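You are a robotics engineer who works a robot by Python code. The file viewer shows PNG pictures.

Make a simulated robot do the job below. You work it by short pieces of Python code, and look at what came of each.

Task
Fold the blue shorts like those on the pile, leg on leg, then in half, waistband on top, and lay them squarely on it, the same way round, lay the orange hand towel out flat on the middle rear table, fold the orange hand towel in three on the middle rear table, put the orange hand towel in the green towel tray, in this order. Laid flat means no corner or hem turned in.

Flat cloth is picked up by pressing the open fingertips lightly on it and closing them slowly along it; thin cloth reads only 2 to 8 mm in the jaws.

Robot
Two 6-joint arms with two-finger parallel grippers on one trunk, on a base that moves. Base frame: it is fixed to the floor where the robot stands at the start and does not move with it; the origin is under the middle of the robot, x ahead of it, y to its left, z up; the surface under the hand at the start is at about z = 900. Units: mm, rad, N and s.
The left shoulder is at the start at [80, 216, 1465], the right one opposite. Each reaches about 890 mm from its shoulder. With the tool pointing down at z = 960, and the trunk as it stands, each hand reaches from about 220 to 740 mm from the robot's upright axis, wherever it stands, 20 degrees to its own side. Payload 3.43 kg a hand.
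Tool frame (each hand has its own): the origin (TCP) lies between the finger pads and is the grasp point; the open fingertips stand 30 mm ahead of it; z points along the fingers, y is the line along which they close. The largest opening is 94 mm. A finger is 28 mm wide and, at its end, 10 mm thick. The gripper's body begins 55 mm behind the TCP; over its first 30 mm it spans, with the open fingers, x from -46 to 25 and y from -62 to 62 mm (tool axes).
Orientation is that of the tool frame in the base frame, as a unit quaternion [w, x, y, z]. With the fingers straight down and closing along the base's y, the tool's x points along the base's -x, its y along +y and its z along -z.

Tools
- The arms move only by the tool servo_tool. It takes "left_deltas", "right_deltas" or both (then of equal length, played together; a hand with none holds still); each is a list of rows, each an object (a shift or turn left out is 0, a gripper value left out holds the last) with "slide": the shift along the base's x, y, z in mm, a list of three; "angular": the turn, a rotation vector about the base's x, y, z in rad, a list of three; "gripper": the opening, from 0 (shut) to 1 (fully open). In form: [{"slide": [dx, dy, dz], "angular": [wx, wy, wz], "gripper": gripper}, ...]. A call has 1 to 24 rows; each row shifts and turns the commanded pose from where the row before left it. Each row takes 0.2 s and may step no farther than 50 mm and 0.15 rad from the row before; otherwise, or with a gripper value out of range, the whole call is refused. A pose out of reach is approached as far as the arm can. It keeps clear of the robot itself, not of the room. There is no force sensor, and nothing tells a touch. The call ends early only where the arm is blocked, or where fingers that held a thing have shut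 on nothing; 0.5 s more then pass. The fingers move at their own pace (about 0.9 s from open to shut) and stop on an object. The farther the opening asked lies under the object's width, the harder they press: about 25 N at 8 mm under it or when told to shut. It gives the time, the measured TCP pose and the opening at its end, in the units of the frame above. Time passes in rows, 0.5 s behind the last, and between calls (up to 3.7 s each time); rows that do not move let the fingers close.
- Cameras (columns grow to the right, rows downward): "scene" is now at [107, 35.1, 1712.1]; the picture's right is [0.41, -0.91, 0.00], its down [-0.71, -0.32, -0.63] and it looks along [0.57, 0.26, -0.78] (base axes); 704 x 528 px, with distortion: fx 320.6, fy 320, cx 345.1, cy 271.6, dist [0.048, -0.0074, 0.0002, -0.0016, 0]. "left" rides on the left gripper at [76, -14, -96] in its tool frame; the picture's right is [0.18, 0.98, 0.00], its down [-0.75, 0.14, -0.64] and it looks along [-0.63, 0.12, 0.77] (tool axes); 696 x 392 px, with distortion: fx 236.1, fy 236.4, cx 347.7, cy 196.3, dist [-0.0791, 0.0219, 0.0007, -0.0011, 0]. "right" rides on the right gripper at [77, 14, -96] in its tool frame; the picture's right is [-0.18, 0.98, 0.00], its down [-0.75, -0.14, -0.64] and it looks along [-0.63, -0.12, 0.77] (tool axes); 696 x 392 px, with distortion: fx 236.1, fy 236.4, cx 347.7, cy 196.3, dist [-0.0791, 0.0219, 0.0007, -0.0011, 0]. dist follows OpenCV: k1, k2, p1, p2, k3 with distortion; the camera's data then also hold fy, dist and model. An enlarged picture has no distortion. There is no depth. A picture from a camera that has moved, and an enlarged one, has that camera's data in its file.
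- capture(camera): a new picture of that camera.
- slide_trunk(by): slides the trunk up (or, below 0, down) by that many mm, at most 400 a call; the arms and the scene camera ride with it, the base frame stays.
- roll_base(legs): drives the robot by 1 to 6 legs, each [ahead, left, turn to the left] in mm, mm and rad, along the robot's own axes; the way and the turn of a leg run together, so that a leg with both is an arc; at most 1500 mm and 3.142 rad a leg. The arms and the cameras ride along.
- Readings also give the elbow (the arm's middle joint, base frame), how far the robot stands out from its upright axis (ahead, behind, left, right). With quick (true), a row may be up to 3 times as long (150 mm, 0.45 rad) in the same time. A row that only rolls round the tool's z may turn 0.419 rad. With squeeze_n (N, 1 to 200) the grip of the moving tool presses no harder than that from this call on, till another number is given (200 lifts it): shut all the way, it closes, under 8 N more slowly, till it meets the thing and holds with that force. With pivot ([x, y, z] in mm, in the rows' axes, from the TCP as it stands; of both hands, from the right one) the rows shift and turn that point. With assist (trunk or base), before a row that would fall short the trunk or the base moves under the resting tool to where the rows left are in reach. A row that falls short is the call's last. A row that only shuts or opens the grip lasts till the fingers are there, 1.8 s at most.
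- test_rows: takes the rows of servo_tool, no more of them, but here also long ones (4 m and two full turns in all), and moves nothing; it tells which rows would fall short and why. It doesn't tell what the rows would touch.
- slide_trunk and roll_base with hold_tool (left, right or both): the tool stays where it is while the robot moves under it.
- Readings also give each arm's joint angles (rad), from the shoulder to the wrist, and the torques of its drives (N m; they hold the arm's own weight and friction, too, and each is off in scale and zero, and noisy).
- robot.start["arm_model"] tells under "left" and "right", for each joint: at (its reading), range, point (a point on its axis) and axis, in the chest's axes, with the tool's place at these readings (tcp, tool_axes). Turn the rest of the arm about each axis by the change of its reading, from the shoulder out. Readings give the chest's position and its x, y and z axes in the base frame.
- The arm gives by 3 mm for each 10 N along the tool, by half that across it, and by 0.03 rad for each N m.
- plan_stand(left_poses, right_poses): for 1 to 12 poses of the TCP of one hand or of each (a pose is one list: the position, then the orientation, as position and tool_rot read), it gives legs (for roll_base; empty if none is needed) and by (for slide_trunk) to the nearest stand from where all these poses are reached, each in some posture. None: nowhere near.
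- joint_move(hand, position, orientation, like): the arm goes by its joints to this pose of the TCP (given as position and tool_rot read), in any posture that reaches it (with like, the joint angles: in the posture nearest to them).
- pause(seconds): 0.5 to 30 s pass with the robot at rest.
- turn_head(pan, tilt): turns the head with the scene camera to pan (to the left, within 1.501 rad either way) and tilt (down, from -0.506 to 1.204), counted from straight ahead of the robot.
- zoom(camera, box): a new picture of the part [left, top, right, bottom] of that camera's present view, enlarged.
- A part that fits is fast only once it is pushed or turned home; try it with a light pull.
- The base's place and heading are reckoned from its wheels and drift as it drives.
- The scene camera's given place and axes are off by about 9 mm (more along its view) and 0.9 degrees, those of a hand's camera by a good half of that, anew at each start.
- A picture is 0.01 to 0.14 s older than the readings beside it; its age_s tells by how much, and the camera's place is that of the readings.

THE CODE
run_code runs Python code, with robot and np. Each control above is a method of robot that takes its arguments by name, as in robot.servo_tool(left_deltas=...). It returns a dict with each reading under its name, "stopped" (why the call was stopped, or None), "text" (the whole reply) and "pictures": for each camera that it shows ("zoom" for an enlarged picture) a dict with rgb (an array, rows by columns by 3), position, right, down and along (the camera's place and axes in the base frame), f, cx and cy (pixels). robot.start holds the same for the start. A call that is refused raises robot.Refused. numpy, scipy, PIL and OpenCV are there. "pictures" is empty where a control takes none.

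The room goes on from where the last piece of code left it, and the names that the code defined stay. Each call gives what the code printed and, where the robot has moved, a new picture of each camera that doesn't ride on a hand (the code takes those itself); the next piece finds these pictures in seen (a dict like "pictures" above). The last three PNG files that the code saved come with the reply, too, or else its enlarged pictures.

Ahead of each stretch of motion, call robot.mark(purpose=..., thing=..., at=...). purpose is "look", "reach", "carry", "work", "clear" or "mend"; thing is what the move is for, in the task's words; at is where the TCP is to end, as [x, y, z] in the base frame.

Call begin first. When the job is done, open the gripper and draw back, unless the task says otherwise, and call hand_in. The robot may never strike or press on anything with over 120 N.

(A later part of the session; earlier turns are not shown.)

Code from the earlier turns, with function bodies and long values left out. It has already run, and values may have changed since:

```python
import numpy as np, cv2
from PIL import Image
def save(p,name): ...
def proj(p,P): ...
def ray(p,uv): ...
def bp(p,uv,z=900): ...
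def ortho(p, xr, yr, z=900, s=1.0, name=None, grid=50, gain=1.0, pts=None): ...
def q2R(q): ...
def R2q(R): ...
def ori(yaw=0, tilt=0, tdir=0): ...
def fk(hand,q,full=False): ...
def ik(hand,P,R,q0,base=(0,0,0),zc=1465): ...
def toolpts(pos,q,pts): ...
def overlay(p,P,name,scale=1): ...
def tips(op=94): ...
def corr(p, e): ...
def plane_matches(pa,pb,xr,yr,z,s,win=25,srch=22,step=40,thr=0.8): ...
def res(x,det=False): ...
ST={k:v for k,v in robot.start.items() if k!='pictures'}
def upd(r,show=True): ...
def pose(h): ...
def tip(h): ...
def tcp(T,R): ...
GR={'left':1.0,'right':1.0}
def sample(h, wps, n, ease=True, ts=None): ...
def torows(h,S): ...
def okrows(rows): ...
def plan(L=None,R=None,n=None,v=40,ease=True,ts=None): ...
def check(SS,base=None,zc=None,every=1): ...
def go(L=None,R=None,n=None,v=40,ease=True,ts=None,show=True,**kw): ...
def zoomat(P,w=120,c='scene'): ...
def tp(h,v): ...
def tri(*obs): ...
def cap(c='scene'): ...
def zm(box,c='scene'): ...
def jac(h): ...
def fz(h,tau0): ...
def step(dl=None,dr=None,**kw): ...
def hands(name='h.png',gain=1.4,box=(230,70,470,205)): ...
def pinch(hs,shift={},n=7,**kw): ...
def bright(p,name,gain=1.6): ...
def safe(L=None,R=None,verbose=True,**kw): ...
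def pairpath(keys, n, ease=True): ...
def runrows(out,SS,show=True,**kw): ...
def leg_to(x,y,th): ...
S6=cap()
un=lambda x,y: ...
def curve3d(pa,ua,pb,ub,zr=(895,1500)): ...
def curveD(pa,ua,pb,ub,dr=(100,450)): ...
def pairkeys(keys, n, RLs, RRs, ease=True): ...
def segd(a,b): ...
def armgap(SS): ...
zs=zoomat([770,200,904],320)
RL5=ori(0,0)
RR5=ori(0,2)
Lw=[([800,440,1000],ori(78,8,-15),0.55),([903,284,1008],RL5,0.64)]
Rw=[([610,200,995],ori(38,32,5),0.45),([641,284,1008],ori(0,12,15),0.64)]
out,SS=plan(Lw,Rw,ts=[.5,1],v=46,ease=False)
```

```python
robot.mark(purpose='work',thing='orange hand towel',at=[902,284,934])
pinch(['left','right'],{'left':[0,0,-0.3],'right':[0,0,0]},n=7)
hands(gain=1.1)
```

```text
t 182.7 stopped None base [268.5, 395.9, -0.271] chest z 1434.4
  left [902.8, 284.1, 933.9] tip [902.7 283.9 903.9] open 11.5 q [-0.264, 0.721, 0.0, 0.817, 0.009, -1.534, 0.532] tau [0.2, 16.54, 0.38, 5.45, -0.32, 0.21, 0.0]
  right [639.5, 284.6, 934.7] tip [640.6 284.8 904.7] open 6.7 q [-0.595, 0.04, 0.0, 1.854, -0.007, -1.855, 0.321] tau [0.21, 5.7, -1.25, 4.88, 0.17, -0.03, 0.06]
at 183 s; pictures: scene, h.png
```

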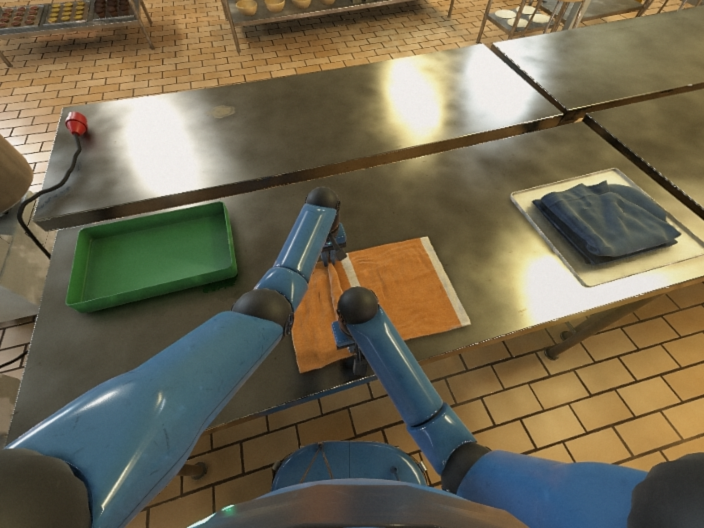

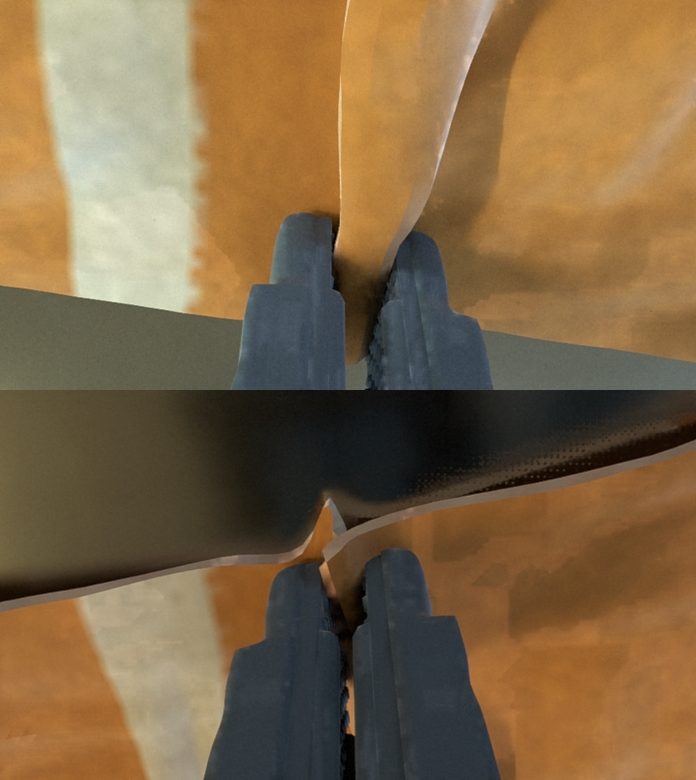

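```python
robot.mark(purpose='work',thing='orange hand towel',at=[820,380,1252])
upd(robot.slide_trunk(by=71))
def W(u,v,z):
    b=ST['robot x, y, heading']; c,s=np.cos(b[2]),np.sin(b[2]); return np.array([b[0]+c*u-s*v,b[1]+s*u+c*v,z])
def UV(P):
    b=ST['robot x, y, heading']; c,s=np.cos(b[2]),np.sin(b[2]); d=np.array(P)[...,:2]-b[:2]
    return np.stack([d[...,0]*c+d[...,1]*s,-d[...,0]*s+d[...,1]*c,np.array(P)[...,2]],-1)
d=tip('left')-tip('right'); yaw0=np.degrees(np.arctan2(d[1],d[0])); dy=90+np.degrees(ST['robot x, y, heading'][2])-yaw0; print(dy)
for keys in ([(0.25,[850,300,1025],13,0),(0.6,[895,290,1115],45,14),(1,W(550,0,1228),dy,38)],
             [(0.25,[850,305,1020],15,0),(0.6,[895,290,1110],50,16),(1,W(560,0,1228),dy,38)]):
    out,SS=pairpath(keys,17); check(SS); print([okrows(x) for x in out.values()]); t=robot.test_rows(**out)['text']; print(t)
    if 'would fall short' not in t: break
```

```text
t 184.1 stopped None base [268.5, 395.9, -0.271] chest z 1505.7
  left [902.7, 284.1, 1001.5] tip [902.6 283.9 971.5] open 11.2 q [-0.264, 0.719, 0.0, 0.81, 0.005, -1.527, 0.534] tau [-0.35, 18.74, 0.44, 7.22, -0.08, -0.12, -0.01]
  right [639.3, 284.2, 1003.1] tip [640.3 284.4 973.1] open 4.8 q [-0.595, 0.038, 0.0, 1.848, -0.007, -1.85, 0.323] tau [0.11, 7.98, -1.68, 6.59, 0.05, -0.05, 0.07]
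74.57306858839576
left 17 rows; worst 0.0 qmin [-0.25  0.27  0.    0.55 -0.16 -1.91  0.54] qmax [-0.01  0.94  0.    2.3   0.13 -1.48  1.72] elbow low [ 516.  517. 1166.]
right 17 rows; worst 0.5 qmin [-0.59  0.08  0.    1.68 -0.22 -2.01 -1.43] qmax [-0.23  0.45  0.    2.3   0.01 -1.87  0.29] elbow low [ 349.  187. 1147.]
[True, True]
every row is in reach
at 184 s; pictures: scene
```

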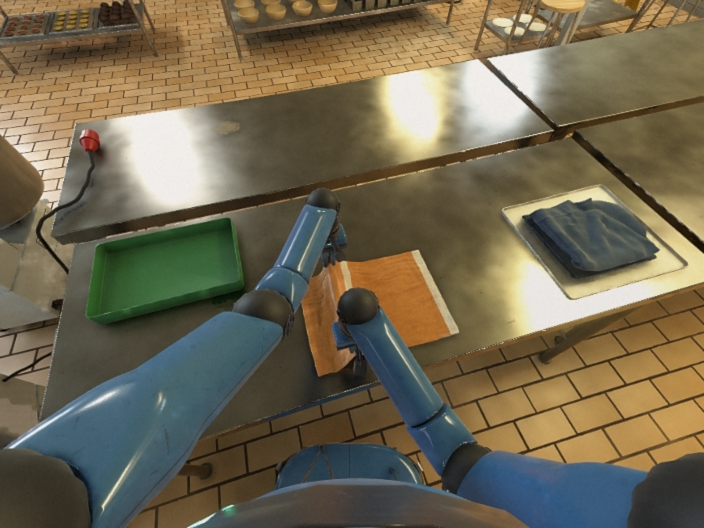

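```python
keys=[(0.25,[850,301,1023],13,0),(0.6,[895,291,1112],46,15),(1,W(550,0,1228),dy,38)]
out,SS=pairpath(keys,17)
runrows(out,SS)
robot.pause(seconds=0.8)
zs=zm([240,170,470,345]); bright(zs,'g1.png',1.2)
bright(np.vstack([cap('left')['rgb'],cap('right')['rgb']]),'h.png',1.1)
print(UV(tip('left')),UV(tip('right')))
```

```text
Traceback (most recent call last):
  File "code89", line 4, in <module>
    runrows(out,SS)
    ~~~~~~~^^^^^^^^
  File "code45", line 15, in runrows
    assert all(okrows(x) for x in out.values()),'rows too long'
           ~~~^^^^^^^^^^^^^^^^^^^^^^^^^^^^^^^^^
AssertionError: rows too long
at 184 s; pictures: none, as the robot has not moved
```

```python
out,SS=pairpath(keys,18)
runrows(out,SS)
robot.pause(seconds=0.8)
zs=zm([240,170,470,345]); bright(zs,'g1.png',1.2)
bright(np.vstack([cap('left')['rgb'],cap('right')['rgb']]),'h.png',1.1)
print(UV(tip('left')),UV(tip('right')))
```

```text
t 189.1 stopped None base [268.4, 395.9, -0.271] chest z 1505.7
  left [815.1, 380.4, 1251.2] tip [ 833.   375.5 1227.6] open 4.8 q [-0.253, 0.271, 0.0, 2.297, -0.166, -1.913, 1.717] tau [-0.23, 11.23, 0.39, 5.51, -0.25, 0.81, 0.05]
  right [744.9, 126.3, 1253.4] tip [ 762.8  122.3 1229.7] open 4.8 q [-0.232, 0.278, 0.0, 2.299, -0.117, -1.925, -1.438] tau [-0.42, 9.55, -1.23, 5.23, -0.09, 0.6, -0.03]
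[ 549.43270024  131.43912257 1227.61149704] [ 549.60313438 -131.26976551 1229.66408395]
at 191 s; pictures: scene, g1.png, h.png
```

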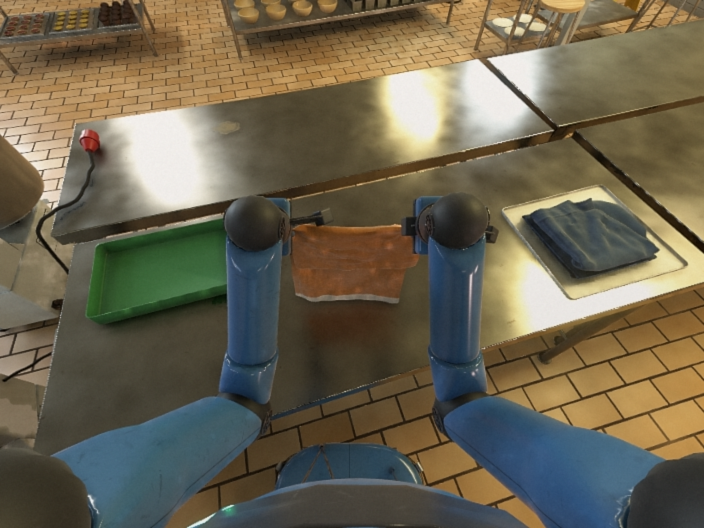

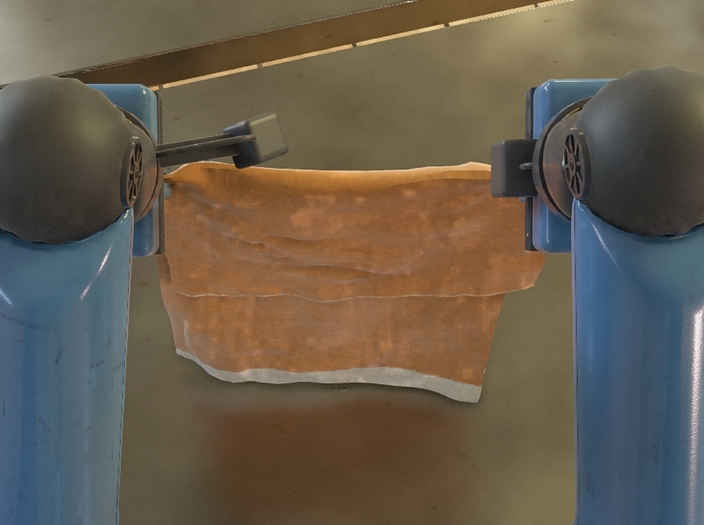

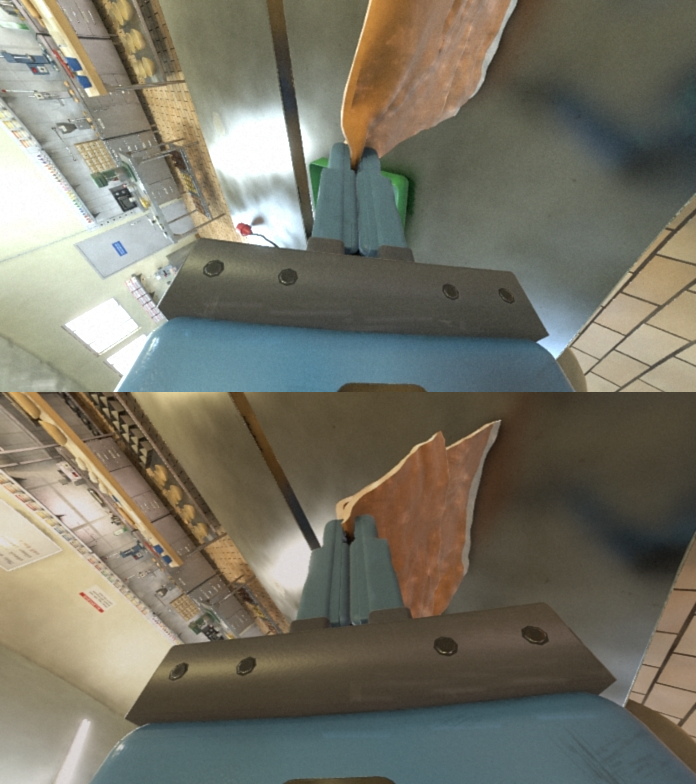

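```python
hr=zm([400,10,530,240],'right'); hl=zm([400,0,540,140],'left')
Rc=cap('right'); Lc=cap('left')
for nm,o in(('p1 right',((zs,(534,287)),(Rc,(441,41)))),('p3 right',((zs,(478,401)),(Rc,(499,28)))),('p3 left',((zs,(176,350)),(Lc,(458,114))))):
    X,e=tri(*o); print(nm,UV(X).round(),e)
print('p1 edge',UV(curveD(zs,[(500,293),(420,298),(330,301),(250,296),(180,293)],Rc,[(441,41),(446,56),(440,100),(432,140),(424,180),(412,222)],(600,1000))[:,:3]).round())
print('p3 edge',UV(curveD(zs,[(450,396),(400,386),(330,383),(250,383),(200,366)],Rc,[(499,28),(497,45),(482,75),(474,110),(470,150),(468,180),(442,222)],(700,1100))[:,:3]).round())
bright(hr,'g2.png',1.1); bright(hl,'g3.png',1.1)
```

```text
p1 right [ 551. -157. 1094.] [1.0, 1.0]
p3 right [ 541. -135.  910.] [0.4, 0.4]
p3 left [544. 141. 999.] [3.4, 3.4]
p1 edge [[ 551. -132. 1084.]
 [ 567.  -70. 1052.]
 [ 588.    7. 1014.]
 [ 600.   81. 1004.]
 [ 618.  150.  981.]]
p3 edge [[ 542. -108.  918.]
 [ 552.  -60.  919.]
 [ 550.    7.  929.]
 [ 538.   81.  951.]
 [ 547.  127.  968.]]
at 193 s; pictures: g2.png, g3.png
```

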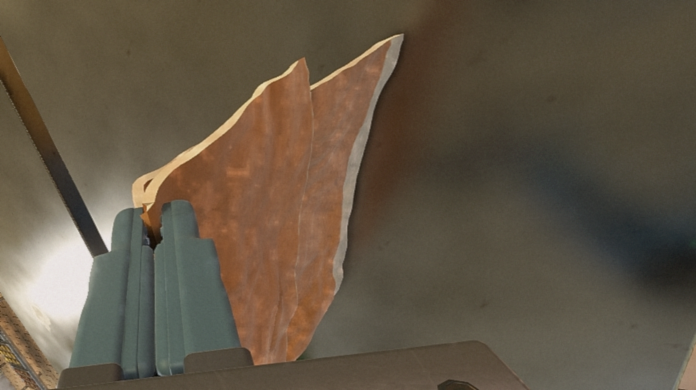

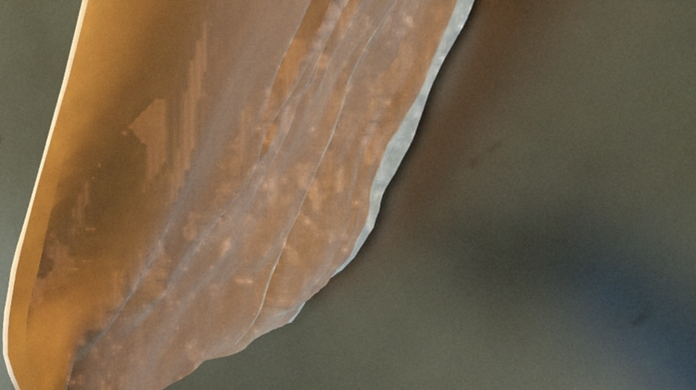

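```python
keys=[(0.12,W(570,0,1234),0,0),(0.35,W(630,0,1212),0,-3),(0.56,W(689,0,1179),0,-5),(0.8,W(735,0,1118),0,-6),(1,W(766,0,1066),0,-7)]
out,SS=pairpath(keys,12); check(SS,every=2)
robot.mark(purpose='work',thing='orange hand towel',at=[float(x) for x in SS['left'][-1][0].round()])
runrows(out,SS)
zs=zm([250,175,460,333]); bright(zs,'g1.png',1.2)
bright(np.vstack([cap('left')['rgb'],cap('right')['rgb']]),'h.png',1.1)
```

```text
left 12 rows; worst 0.0 qmin [-0.25  0.29  0.    1.1  -0.16 -1.91  1.71] qmax [-0.15  0.66  0.    2.28 -0.08 -1.22  1.73] elbow low [ 524.  513. 1170.]
right 12 rows; worst 0.0 qmin [-0.23  0.3   0.    1.1  -0.11 -1.93 -1.45] qmax [-0.14  0.67  0.    2.28 -0.04 -1.23 -1.44] elbow low [ 430.  160. 1171.]
t 196.4 stopped None base [268.4, 395.9, -0.271] chest z 1505.7
  left [1027.3, 321.6, 1090.3] tip [1042.3  317.4 1064.7] open 4.8 q [-0.147, 0.661, 0.0, 1.1, -0.08, -1.216, 1.726] tau [-0.27, 18.84, 0.34, 7.82, -0.16, 0.52, 0.06]
  right [957.9, 67.2, 1092.1] tip [ 973.    64.  1066.4] open 4.5 q [-0.134, 0.668, 0.0, 1.093, -0.038, -1.22, -1.449] tau [0.51, 16.44, -1.38, 6.92, -0.01, 0.42, -0.1]
at 197 s; pictures: scene, g1.png, h.png
```

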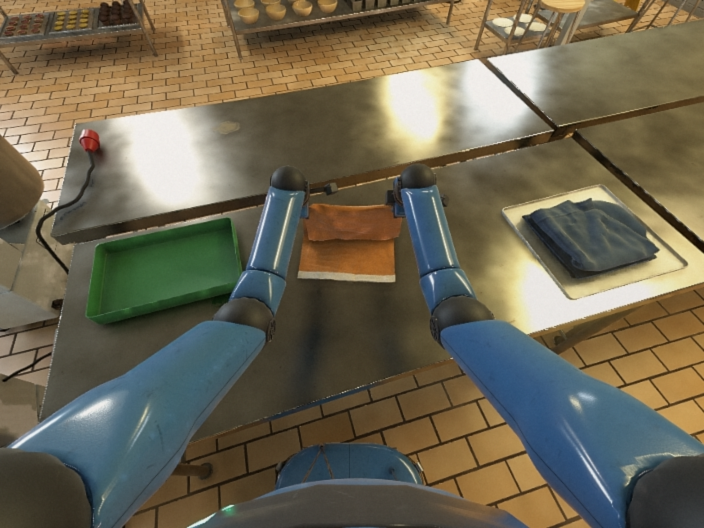

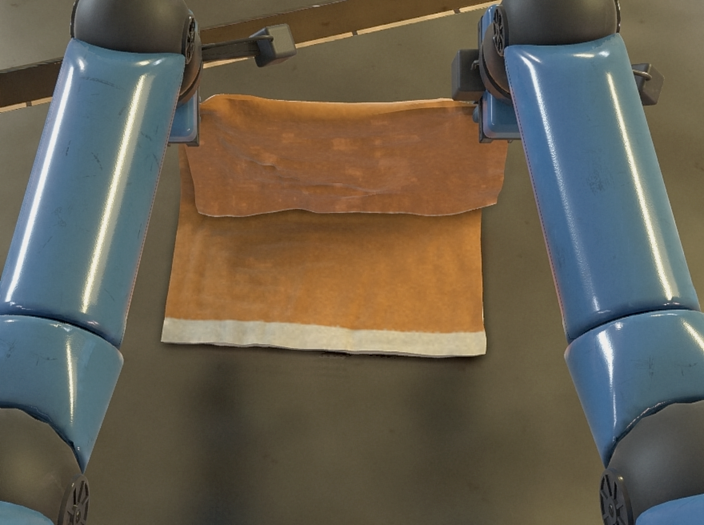

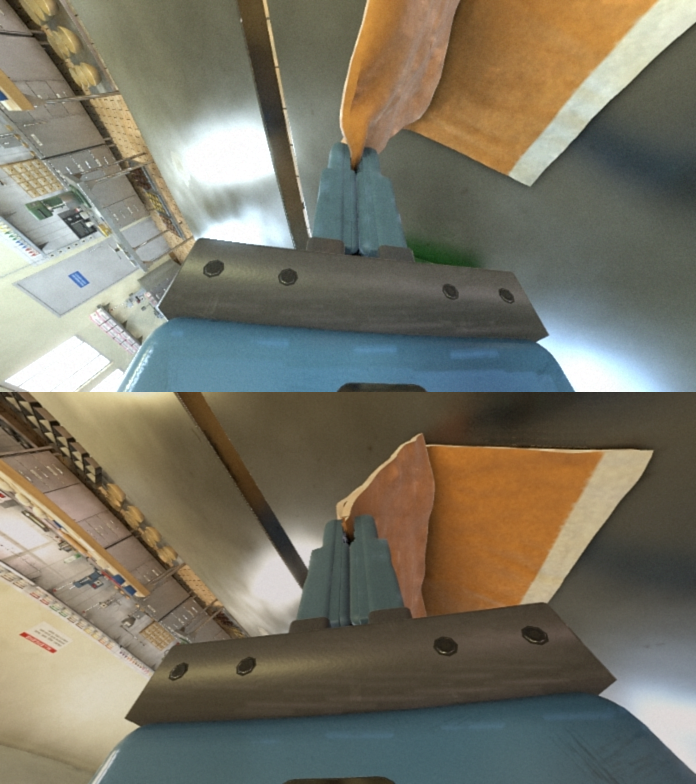

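```python
Rc=cap('right'); Lc=cap('left')
print('p3 end',UV(bp(zs,[(161,342),(323,351),(485,354)],903)).round())
print('p3 end by hands',UV(bp(Lc,(530,186),903)).round(),UV(bp(Rc,(653,59),903)).round())
X,e=tri((zs,(497,204)),(Rc,(422,42))); print('p1 right',UV(X).round(),e)
X,e=tri((zs,(198,212)),(Lc,(418,122))); print('p1 left',UV(X).round(),e)
for z in (915,925,935): print(z,UV(bp(zs,[(198,212),(240,217),(290,209),(350,213),(440,216),(497,204)],z)).round()[:,:2].tolist())
print(UV(tip('left')),UV(tip('right')))
```

```text
p3 end [[ 631.  161.  903.]
 [ 622.   12.  903.]
 [ 619. -137.  903.]]
p3 end by hands [[631. 162. 903.]] [[ 614. -131.  903.]]
p1 right [ 770. -156.  933.] [0.3, 0.3]
p1 left [762. 134. 932.] [1.1, 1.1]
915 [[774.0, 136.0], [768.0, 94.0], [778.0, 45.0], [773.0, -14.0], [770.0, -103.0], [785.0, -160.0]]
925 [[766.0, 134.0], [760.0, 93.0], [770.0, 45.0], [765.0, -14.0], [762.0, -101.0], [777.0, -158.0]]
935 [[758.0, 133.0], [752.0, 92.0], [762.0, 44.0], [757.0, -14.0], [754.0, -100.0], [769.0, -156.0]]
[ 766.72389289  131.52211259 1064.69407123] [ 767.74615328 -131.1276877  1066.38513625]
at 200 s; pictures: none, as the robot has not moved
```

```python
keys=[(0.25,W(789,6,1052),-1,0),(0.45,W(786,8,1036),-2,1),(0.72,W(752,9,1028),-2,5),(1,W(715,9,1006),-2,10)]
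out,SS=pairpath(keys,8,ease=False); check(SS,every=2)
robot.mark(purpose='work',thing='orange hand towel',at=[float(x) for x in SS['left'][-1][0].round()])
runrows(out,SS)
zs=zm([265,190,445,325]); bright(zs,'g1.png',1.2)
bright(np.vstack([zm([300,0,640,192],'left')['rgb'],zm([300,0,640,192],'right')['rgb']]),'h.png',1.2)
```

```text
left 8 rows; worst 0.0 qmin [-0.14  0.38  0.    0.86 -0.09 -1.15  1.68] qmax [-0.12  0.75  0.    1.3  -0.05 -0.96  1.71] elbow low [ 558.  514. 1183.]
right 8 rows; worst 0.0 qmin [-0.19  0.37  0.    0.9  -0.13 -1.16 -1.43] qmax [-0.14  0.73  0.    1.32 -0.05 -0.99 -1.33] elbow low [ 453.  153. 1182.]
t 202.2 stopped None base [268.5, 395.9, -0.271] chest z 1505.7
  left [979.7, 344.7, 1027.2] tip [ 998.6  338.8 1004.6] open 4.8 q [-0.143, 0.38, 0.0, 1.302, -0.089, -0.97, 1.707] tau [-0.71, 15.56, 0.47, 8.57, -0.26, 0.93, 0.07]
  right [901.5, 93.1, 1028.8] tip [ 920.5   88.3 1006.1] open 4.8 q [-0.188, 0.372, 0.0, 1.325, -0.131, -0.993, -1.335] tau [0.05, 13.34, -1.47, 6.98, -0.11, 0.61, 0.01]
at 203 s; pictures: scene, g1.png, h.png
```

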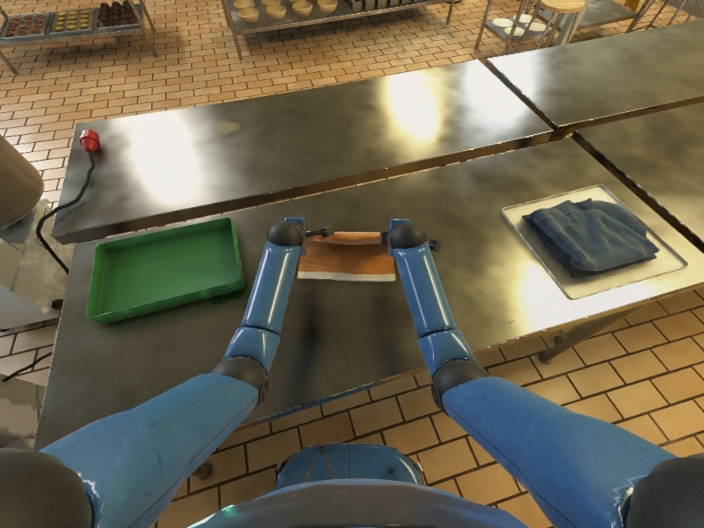

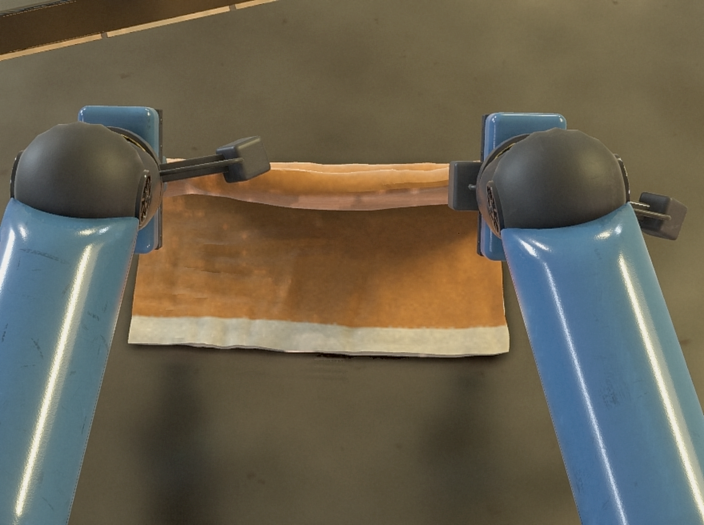

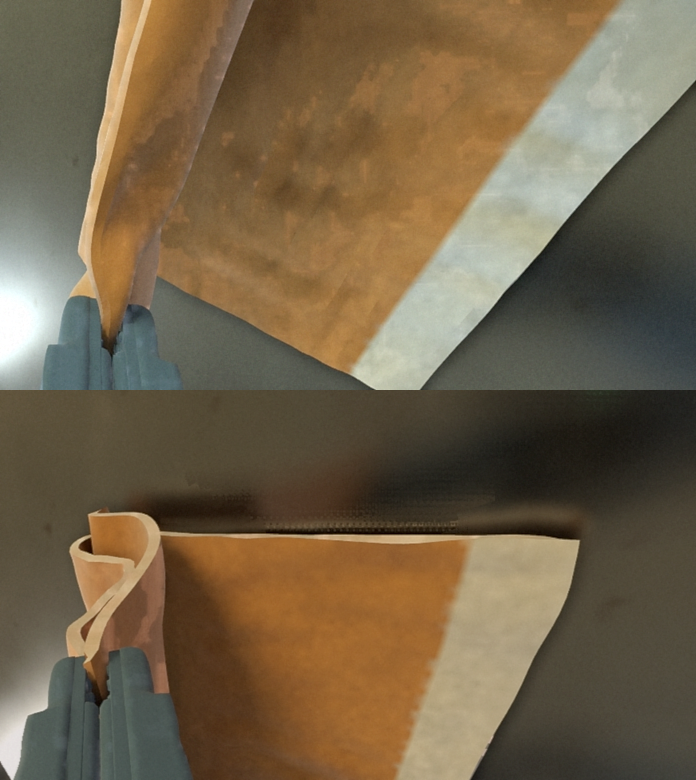

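```python
keys=[(0.5,W(676,9,968),0,6),(1,W(648,9,926),0,11)]
out,SS=pairpath(keys,6); check(SS,every=2)
robot.mark(purpose='work',thing='orange hand towel',at=[float(x) for x in SS['left'][-1][0].round()])
runrows(out,SS)
zs=zm([265,195,445,330]); bright(zs,'g1.png',1.2)
bright(np.vstack([zm([200,0,540,192],'left')['rgb'],zm([200,0,540,192],'right')['rgb']]),'h.png',1.2)
```

```text
left 6 rows; worst 0.0 qmin [-0.18  0.13  0.    1.3  -0.23 -0.92  1.71] qmax [-0.15  0.34  0.    1.36 -0.1  -0.53  1.86] elbow low [ 479.  546. 1151.]
right 6 rows; worst 0.0 qmin [-0.24  0.12  0.    1.32 -0.33 -0.95 -1.32] qmax [-0.19  0.33  0.    1.38 -0.14 -0.57 -1.13] elbow low [ 368.  164. 1151.]
t 204.3 stopped None base [268.5, 395.9, -0.271] chest z 1505.7
  left [911.3, 363.6, 944.5] tip [933.9 356.5 926.1] open 4.8 q [-0.176, 0.129, 0.0, 1.302, -0.223, -0.536, 1.854] tau [-0.37, 11.47, 0.39, 7.53, -0.15, 0.95, -0.02]
  right [832.5, 112.1, 945.6] tip [855.3 106.  927.1] open 4.8 q [-0.237, 0.119, 0.0, 1.321, -0.332, -0.571, -1.124] tau [-0.41, 9.07, -1.65, 7.39, -0.26, 0.83, 0.09]
at 205 s; pictures: scene, g1.png, h.png
```

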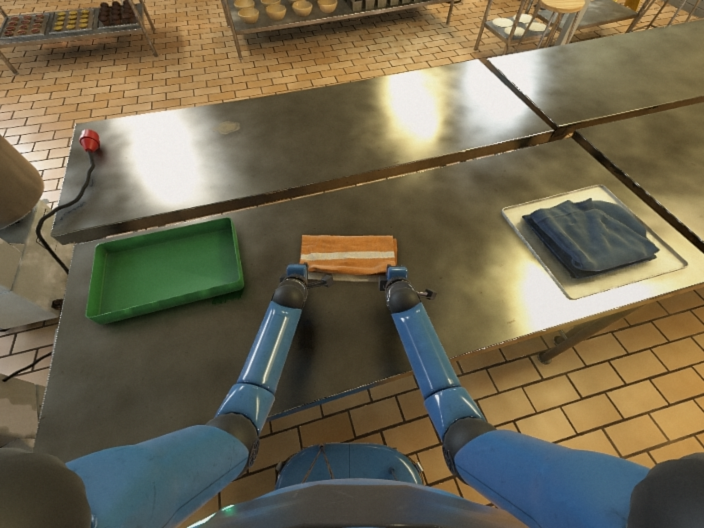

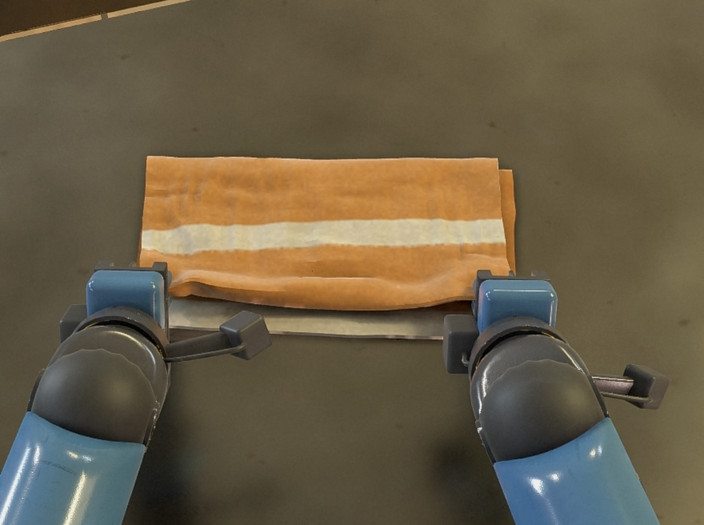

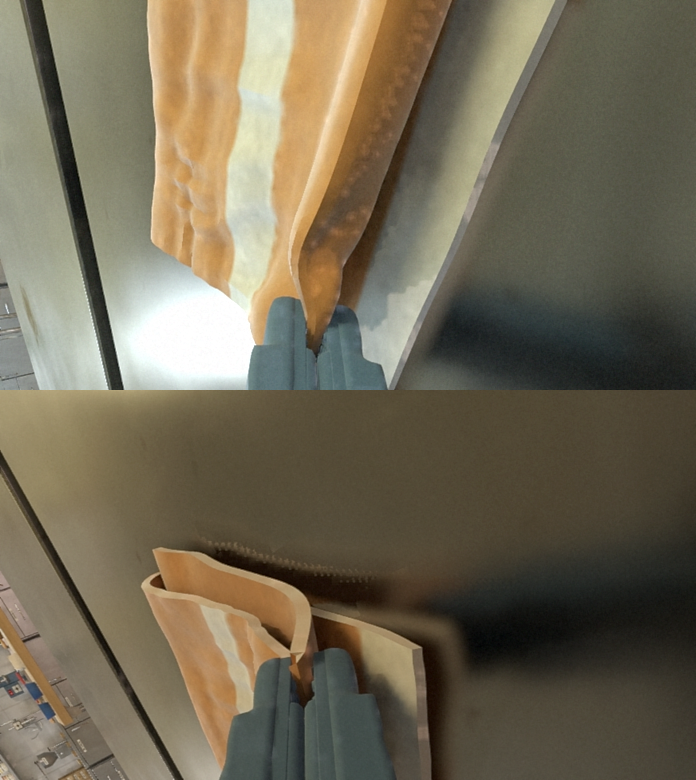

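```python
print('hinge',UV(bp(zs,[(147,157),(320,159),(498,158)],912)).round().tolist())
print('p1 corner',UV(bp(zs,[(513,170)],908)).round().tolist())
print('p3 end',UV(bp(zs,[(172,327),(320,334),(440,339)],903)).round().tolist())
print('fold belly',UV(bp(zs,[(180,297),(260,303),(350,310),(420,308),(465,299)],916)).round().tolist())
print('stripe',UV(bp(zs,[(145,230),(145,250),(330,221),(330,245),(500,219),(500,243)],914)).round().tolist())
print(UV(tip('left')),UV(tip('right')))
```

```text
hinge [[791.0, 159.0, 912.0], [789.0, 11.0, 912.0], [791.0, -141.0, 912.0]]
p1 corner [[781.0, -153.0, 908.0]]
p3 end [[627.0, 127.0, 903.0], [621.0, 10.0, 903.0], [617.0, -84.0, 903.0]]
fold belly [[647.0, 121.0, 916.0], [642.0, 57.0, 916.0], [635.0, -13.0, 916.0], [637.0, -68.0, 916.0], [646.0, -104.0, 916.0]]
stripe [[713.0, 154.0, 914.0], [693.0, 152.0, 914.0], [723.0, 2.0, 914.0], [699.0, 2.0, 914.0], [725.0, -137.0, 914.0], [701.0, -136.0, 914.0]]
[651.68277011 140.12709097 926.12026562] [ 643.00237251 -122.22458703  927.09859398]
at 205 s; pictures: none, as the robot has not moved
```

```python
eu=W(1,0,0)-W(0,0,0); ev=W(0,1,0)-W(0,0,0)
def row(u=0,v=0,z=0,g=None):
    r={'slide':[float(x) for x in (eu*u+ev*v+np.array([0,0,z])).round(2)]}
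    if g is not None: r['gripper']=g
    return r
robot.mark(purpose='work',thing='orange hand towel',at=[898,367,944])
rows=[row(-7,0,-1),row(-7,0,-1),{'gripper':0.22}]
upd(robot.servo_tool(left_deltas=rows,right_deltas=rows),False); GR['left']=GR['right']=0.22
robot.mark(purpose='clear',thing='orange hand towel',at=[860,380,1060])
hd=np.degrees(ST['robot x, y, heading'][2]); RV=ori(90+hd-2,0)
TL,TR=UV(tip('left')),UV(tip('right'))
safe([(W(TL[0]-42,TL[1],928),None,0.22),(W(TL[0]-45,TL[1],975),ori(90+hd-2,35,hd),0.4),(W(615,135,1035),ori(90+hd-2,12,hd),0.55)],
     [(W(TR[0]-42,TR[1],929),None,0.22),(W(TR[0]-45,TR[1],975),ori(90+hd-2,35,hd),0.4),(W(607,-115,1035),ori(90+hd-2,12,hd),0.55)],v=35)
zs=zm([275,205,435,325]); bright(zs,'g1.png',1.2)
bright(np.vstack([cap('left')['rgb'],cap('right')['rgb']]),'h.png',1.2)
```

```text
left 7 rows; worst 0.0 qmin [-0.2  -0.01  0.    1.46 -0.24 -1.71  1.69] qmax [-0.16  0.42  0.    1.67 -0.03 -0.57  1.88] elbow low [ 432.  567. 1143.]
right 7 rows; worst 0.0 qmin [-0.27 -0.02  0.    1.48 -0.36 -1.72 -1.34] qmax [-0.21  0.41  0.    1.69 -0.04 -0.61 -1.08] elbow low [ 317.  167. 1143.]
t 208.4 stopped None base [268.3, 395.9, -0.271] chest z 1505.7
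  left [890.3, 362.4, 1064.7] tip [ 896.4  360.7 1035.4] open 51.8 q [-0.166, 0.421, 0.0, 1.503, -0.037, -1.712, 1.695] tau [-0.39, 14.83, 0.39, 7.23, -0.12, 0.3, 0.0]
  right [815.8, 124.5, 1065.2] tip [ 821.7  122.8 1035.8] open 51.5 q [-0.208, 0.414, 0.0, 1.515, -0.044, -1.728, -1.346] tau [0.14, 12.45, -1.43, 6.58, -0.05, 0.29, 0.04]
at 208 s; pictures: scene, g1.png, h.png
```

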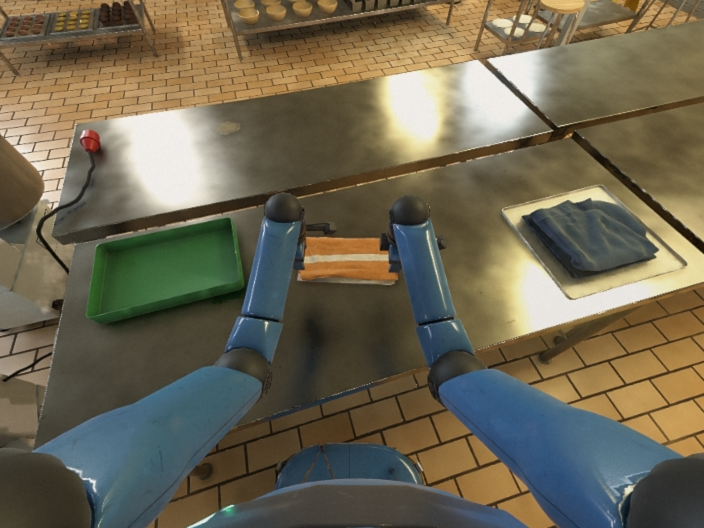

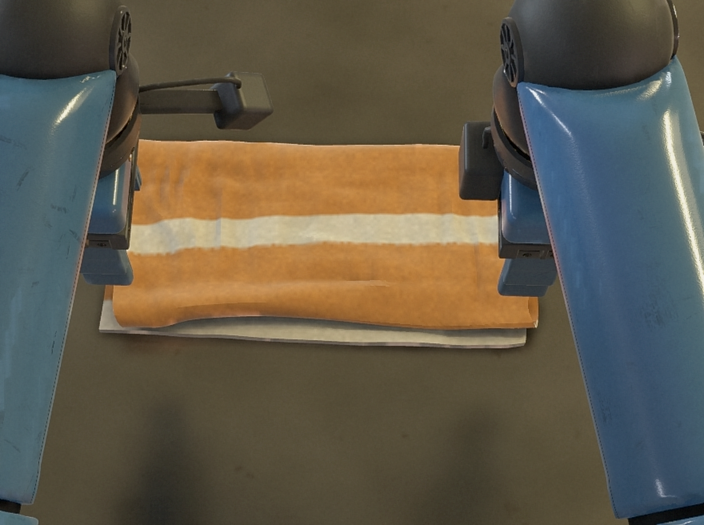

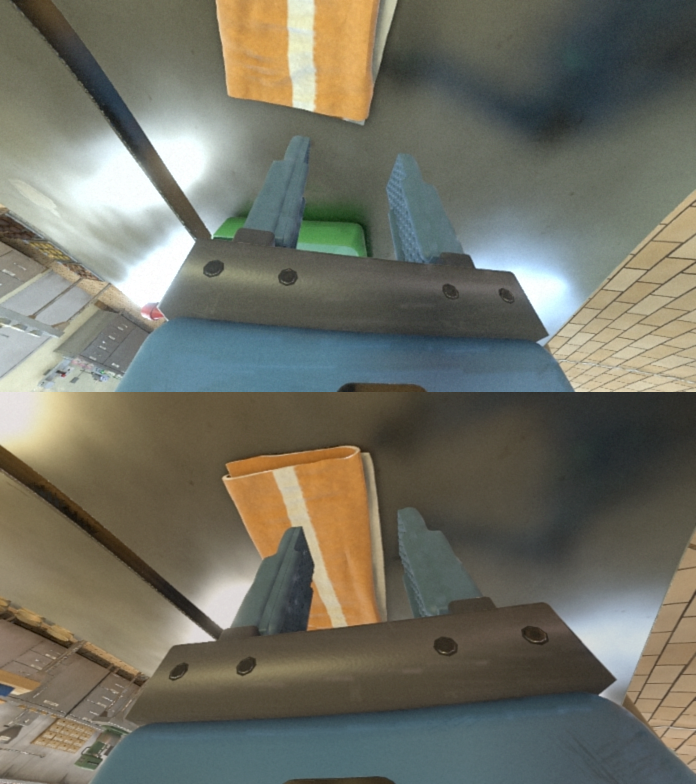

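```python
S7=cap()
print('hinge',UV(bp(zs,[(142,140),(300,143),(455,145)],912)).round().tolist())
print('fold',UV(bp(zs,[(115,320),(160,327),(220,317),(330,320),(440,329),(535,327)],912)).round().tolist())
print('hem',UV(bp(zs,[(99,332),(310,340),(525,345)],903)).round().tolist())
zt=zm([70,205,260,348]); ortho(zt,(850,1280),(460,980),z=950,s=1.5,name='o0.png',gain=1.3)
print('leg foot',bp(S7,[(205,469)],0).round(), 'base outline (robot frame)',UV(bp(S7,[(350,444),(310,446),(285,460),(274,482),(415,462),(426,482)],250)).round().tolist(), UV(bp(S7,[(350,444),(285,460),(274,482)],100)).round().tolist())
a=ortho(S6,(0,1300),(400,1700),z=0,s=0.6,grid=100,gain=1.3); b=ortho(S6,(0,1300),(400,1700),z=900,s=0.6,grid=100,gain=1.3)
Image.fromarray(np.hstack([a,b])).save('o1.png')
```

```text
hinge [[785.0, 143.0, 912.0], [782.0, 23.0, 912.0], [780.0, -94.0, 912.0]]
fold [[625.0, 150.0, 912.0], [620.0, 118.0, 912.0], [628.0, 77.0, 912.0], [626.0, 0.0, 912.0], [619.0, -76.0, 912.0], [620.0, -141.0, 912.0]]
hem [[621.0, 162.0, 903.0], [615.0, 14.0, 903.0], [611.0, -135.0, 903.0]]
leg foot [[599. 986.   0.]] base outline (robot frame) [[238.0, -3.0, 250.0], [230.0, 160.0, 250.0], [182.0, 255.0, 250.0], [111.0, 289.0, 250.0], [179.0, -260.0, 250.0], [115.0, -294.0, 250.0]] [[250.0, -4.0, 100.0], [189.0, 280.0, 100.0], [110.0, 318.0, 100.0]]
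at 208 s; pictures: o0.png, o1.png
```

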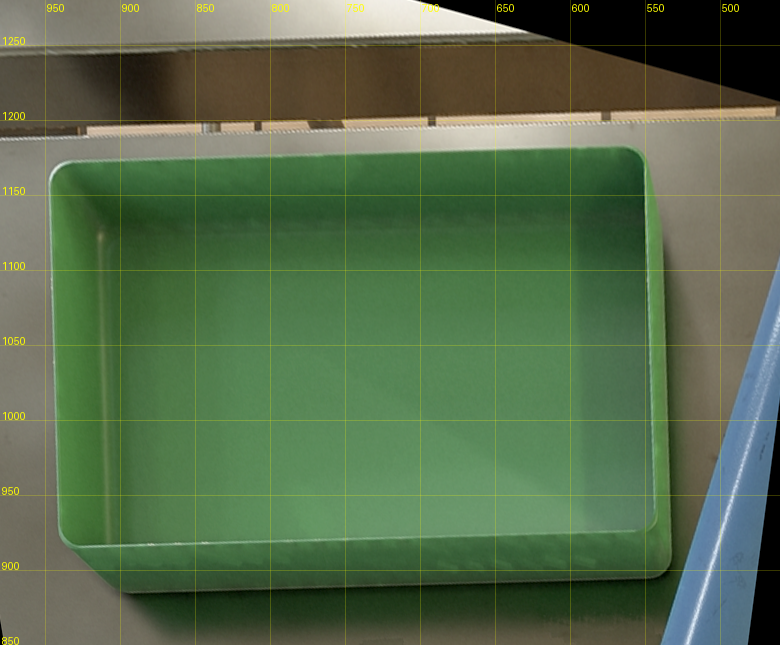

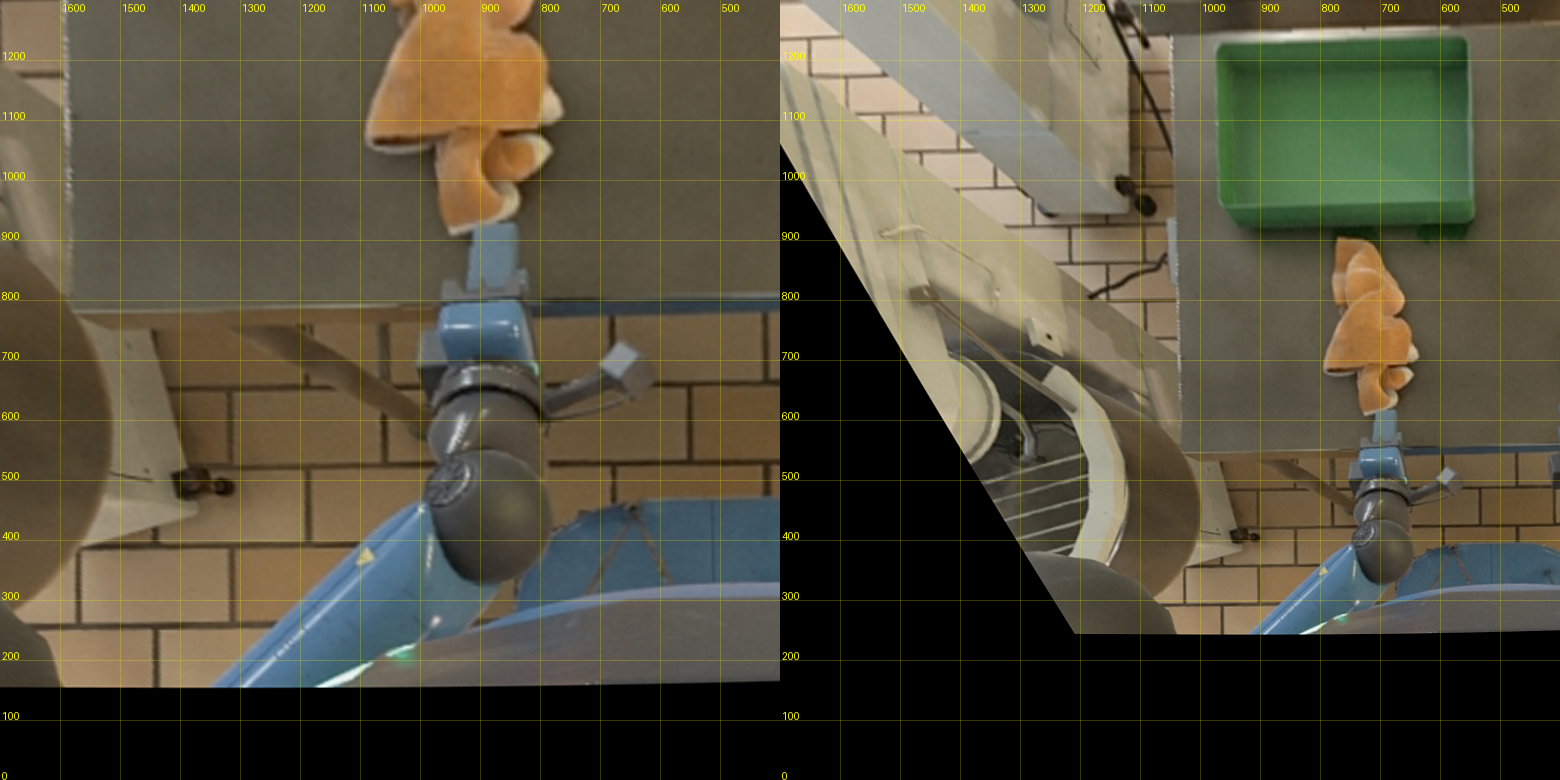

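```python
robot.mark(purpose='reach',thing='orange hand towel',at=[float(x) for x in W(671,118,942).round()])
robot.pause(seconds=1.0)
safe([(W(672,118,1050),RV,0.66)],[(W(667,-117,1050),RV,0.66)],n=4,show=False)
upd(robot.slide_trunk(by=-120),False)
go([(W(672,118,917),RV)],[(W(667,-117,917),RV)],n=2,show=False)
T0={h:np.array(ST[h+'_joint torques']) for h in('left','right')}
step([0,0,-8],[0,0,-8])
hands(gain=1.1,box=(200,50,500,219))
```

```text
left 4 rows; worst 0.0 qmin [-0.17  0.48  0.    0.94 -0.03 -1.75  1.69] qmax [-0.16  0.78  0.    1.42  0.   -1.72  1.7 ] elbow low [ 585.  497. 1202.]
right 4 rows; worst 0.0 qmin [-0.2   0.47  0.    0.98 -0.03 -1.76 -1.37] qmax [-0.17  0.76  0.    1.43 -0.   -1.74 -1.35] elbow low [ 486.  152. 1201.]
None [('left', array([947.1, 330.1, 911.4]), 4.3), ('right', array([879.9, 104.8, 911.3]), 4.5)]
at 215 s; pictures: scene, h.png
```

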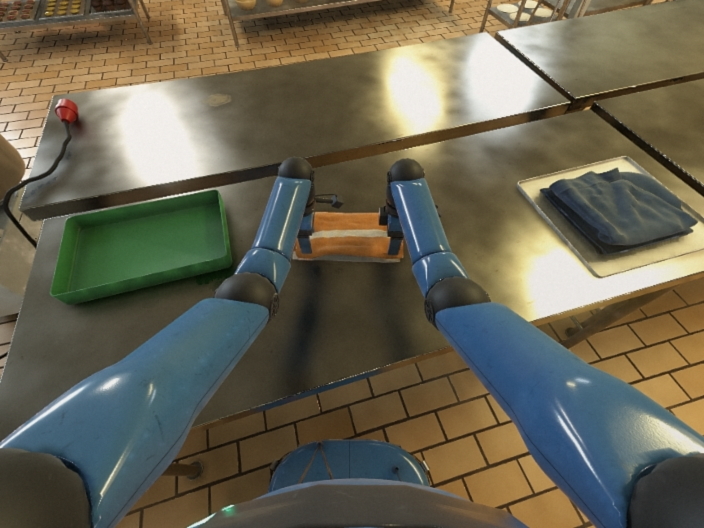

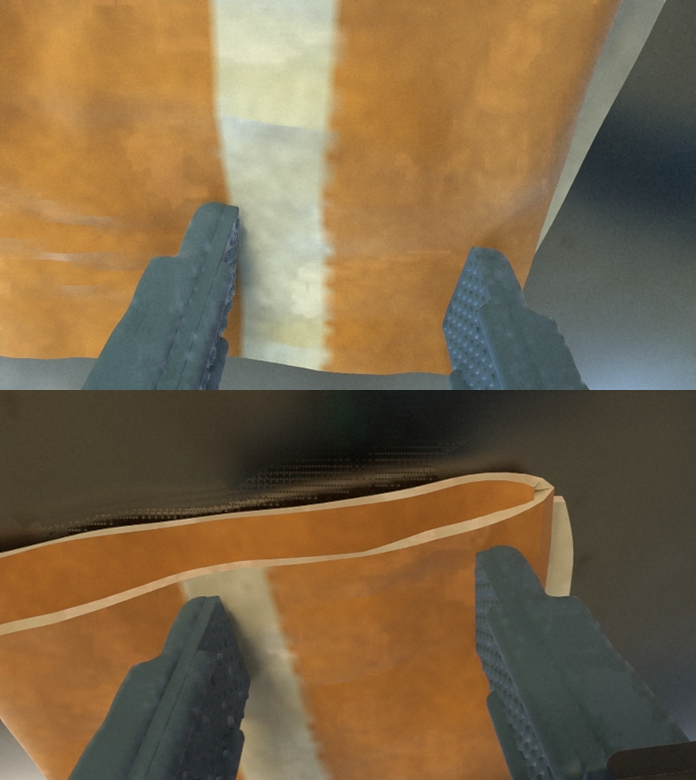

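```python
robot.mark(purpose='work',thing='orange hand towel',at=[947,330,941])
pinch(['left','right'],{'left':[0,0,-0.5],'right':[0,0,-0.5]},n=7)
hands(gain=1.1,box=(200,50,500,219))
bright(zm([275,190,435,310]),'g1.png',1.2)
```

```text
t 220.4 stopped None base [268.5, 395.9, -0.271] chest z 1385.9
  left [947.0, 329.7, 941.0] tip [947.1 329.6 911. ] open 13.1 q [-0.162, 0.777, 0.0, 0.883, 0.003, -1.656, 1.696] tau [-0.41, 15.29, 0.34, 4.48, -0.07, -0.3, 0.02]
  right [880.1, 105.1, 941.1] tip [880.4 105.1 911.1] open 13.4 q [-0.166, 0.759, 0.0, 0.92, 0.002, -1.67, -1.37] tau [1.36, 13.82, -1.68, 4.51, -0.25, 0.03, -0.03]
at 220 s; pictures: scene, h.png, g1.png
```

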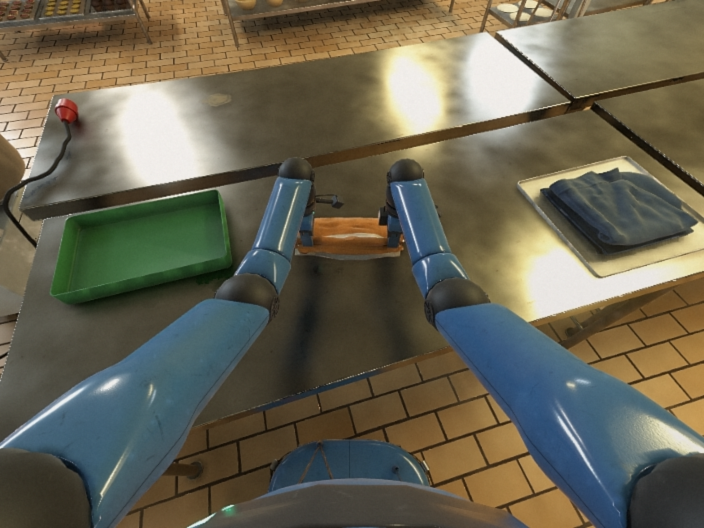

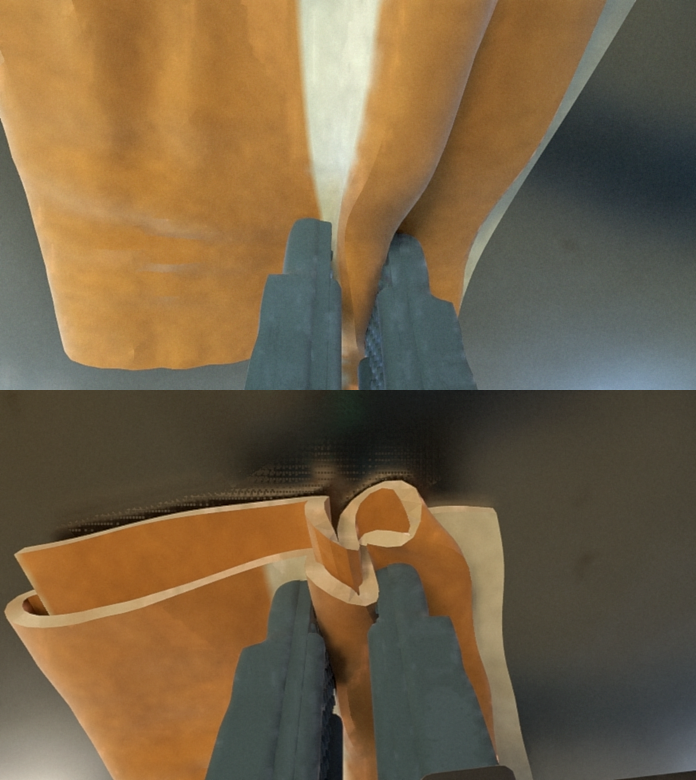

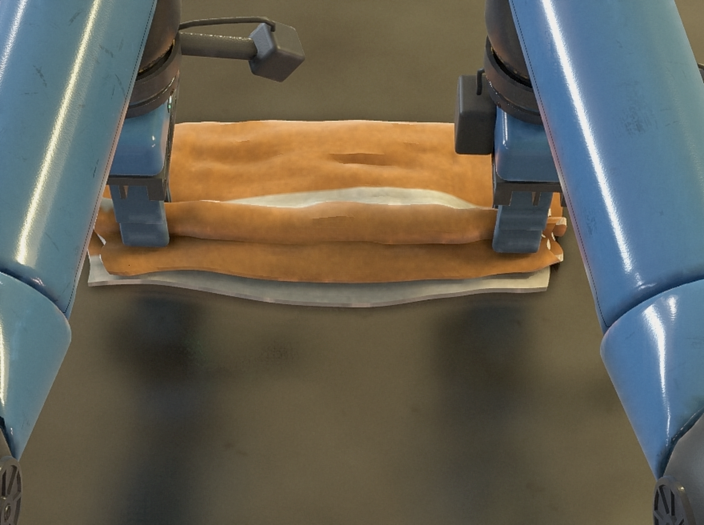

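```python
robot.mark(purpose='carry',thing='orange hand towel',at=[947,330,985])
go([(tip('left')+[0,0,45],None)],[(tip('right')+[0,0,45],None)],n=3)
hands(gain=1.1,box=(200,50,500,219))
bright(zm([275,190,435,310]),'g1.png',1.2)
```

```text
t 221.5 stopped None base [268.4, 395.9, -0.271] chest z 1385.9
  left [947.1, 330.2, 982.8] tip [947.1 330.1 952.8] open 12.8 q [-0.161, 0.784, 0.0, 1.007, 0.003, -1.791, 1.696] tau [0.19, 20.56, 0.42, 6.89, -0.16, 0.02, 0.02]
  right [879.7, 104.6, 981.8] tip [879.9 104.6 951.8] open 13.4 q [-0.168, 0.764, 0.0, 1.038, 0.0, -1.798, -1.37] tau [0.44, 17.33, -1.28, 6.29, -0.03, 0.1, 0.03]
at 222 s; pictures: scene, h.png, g1.png
```

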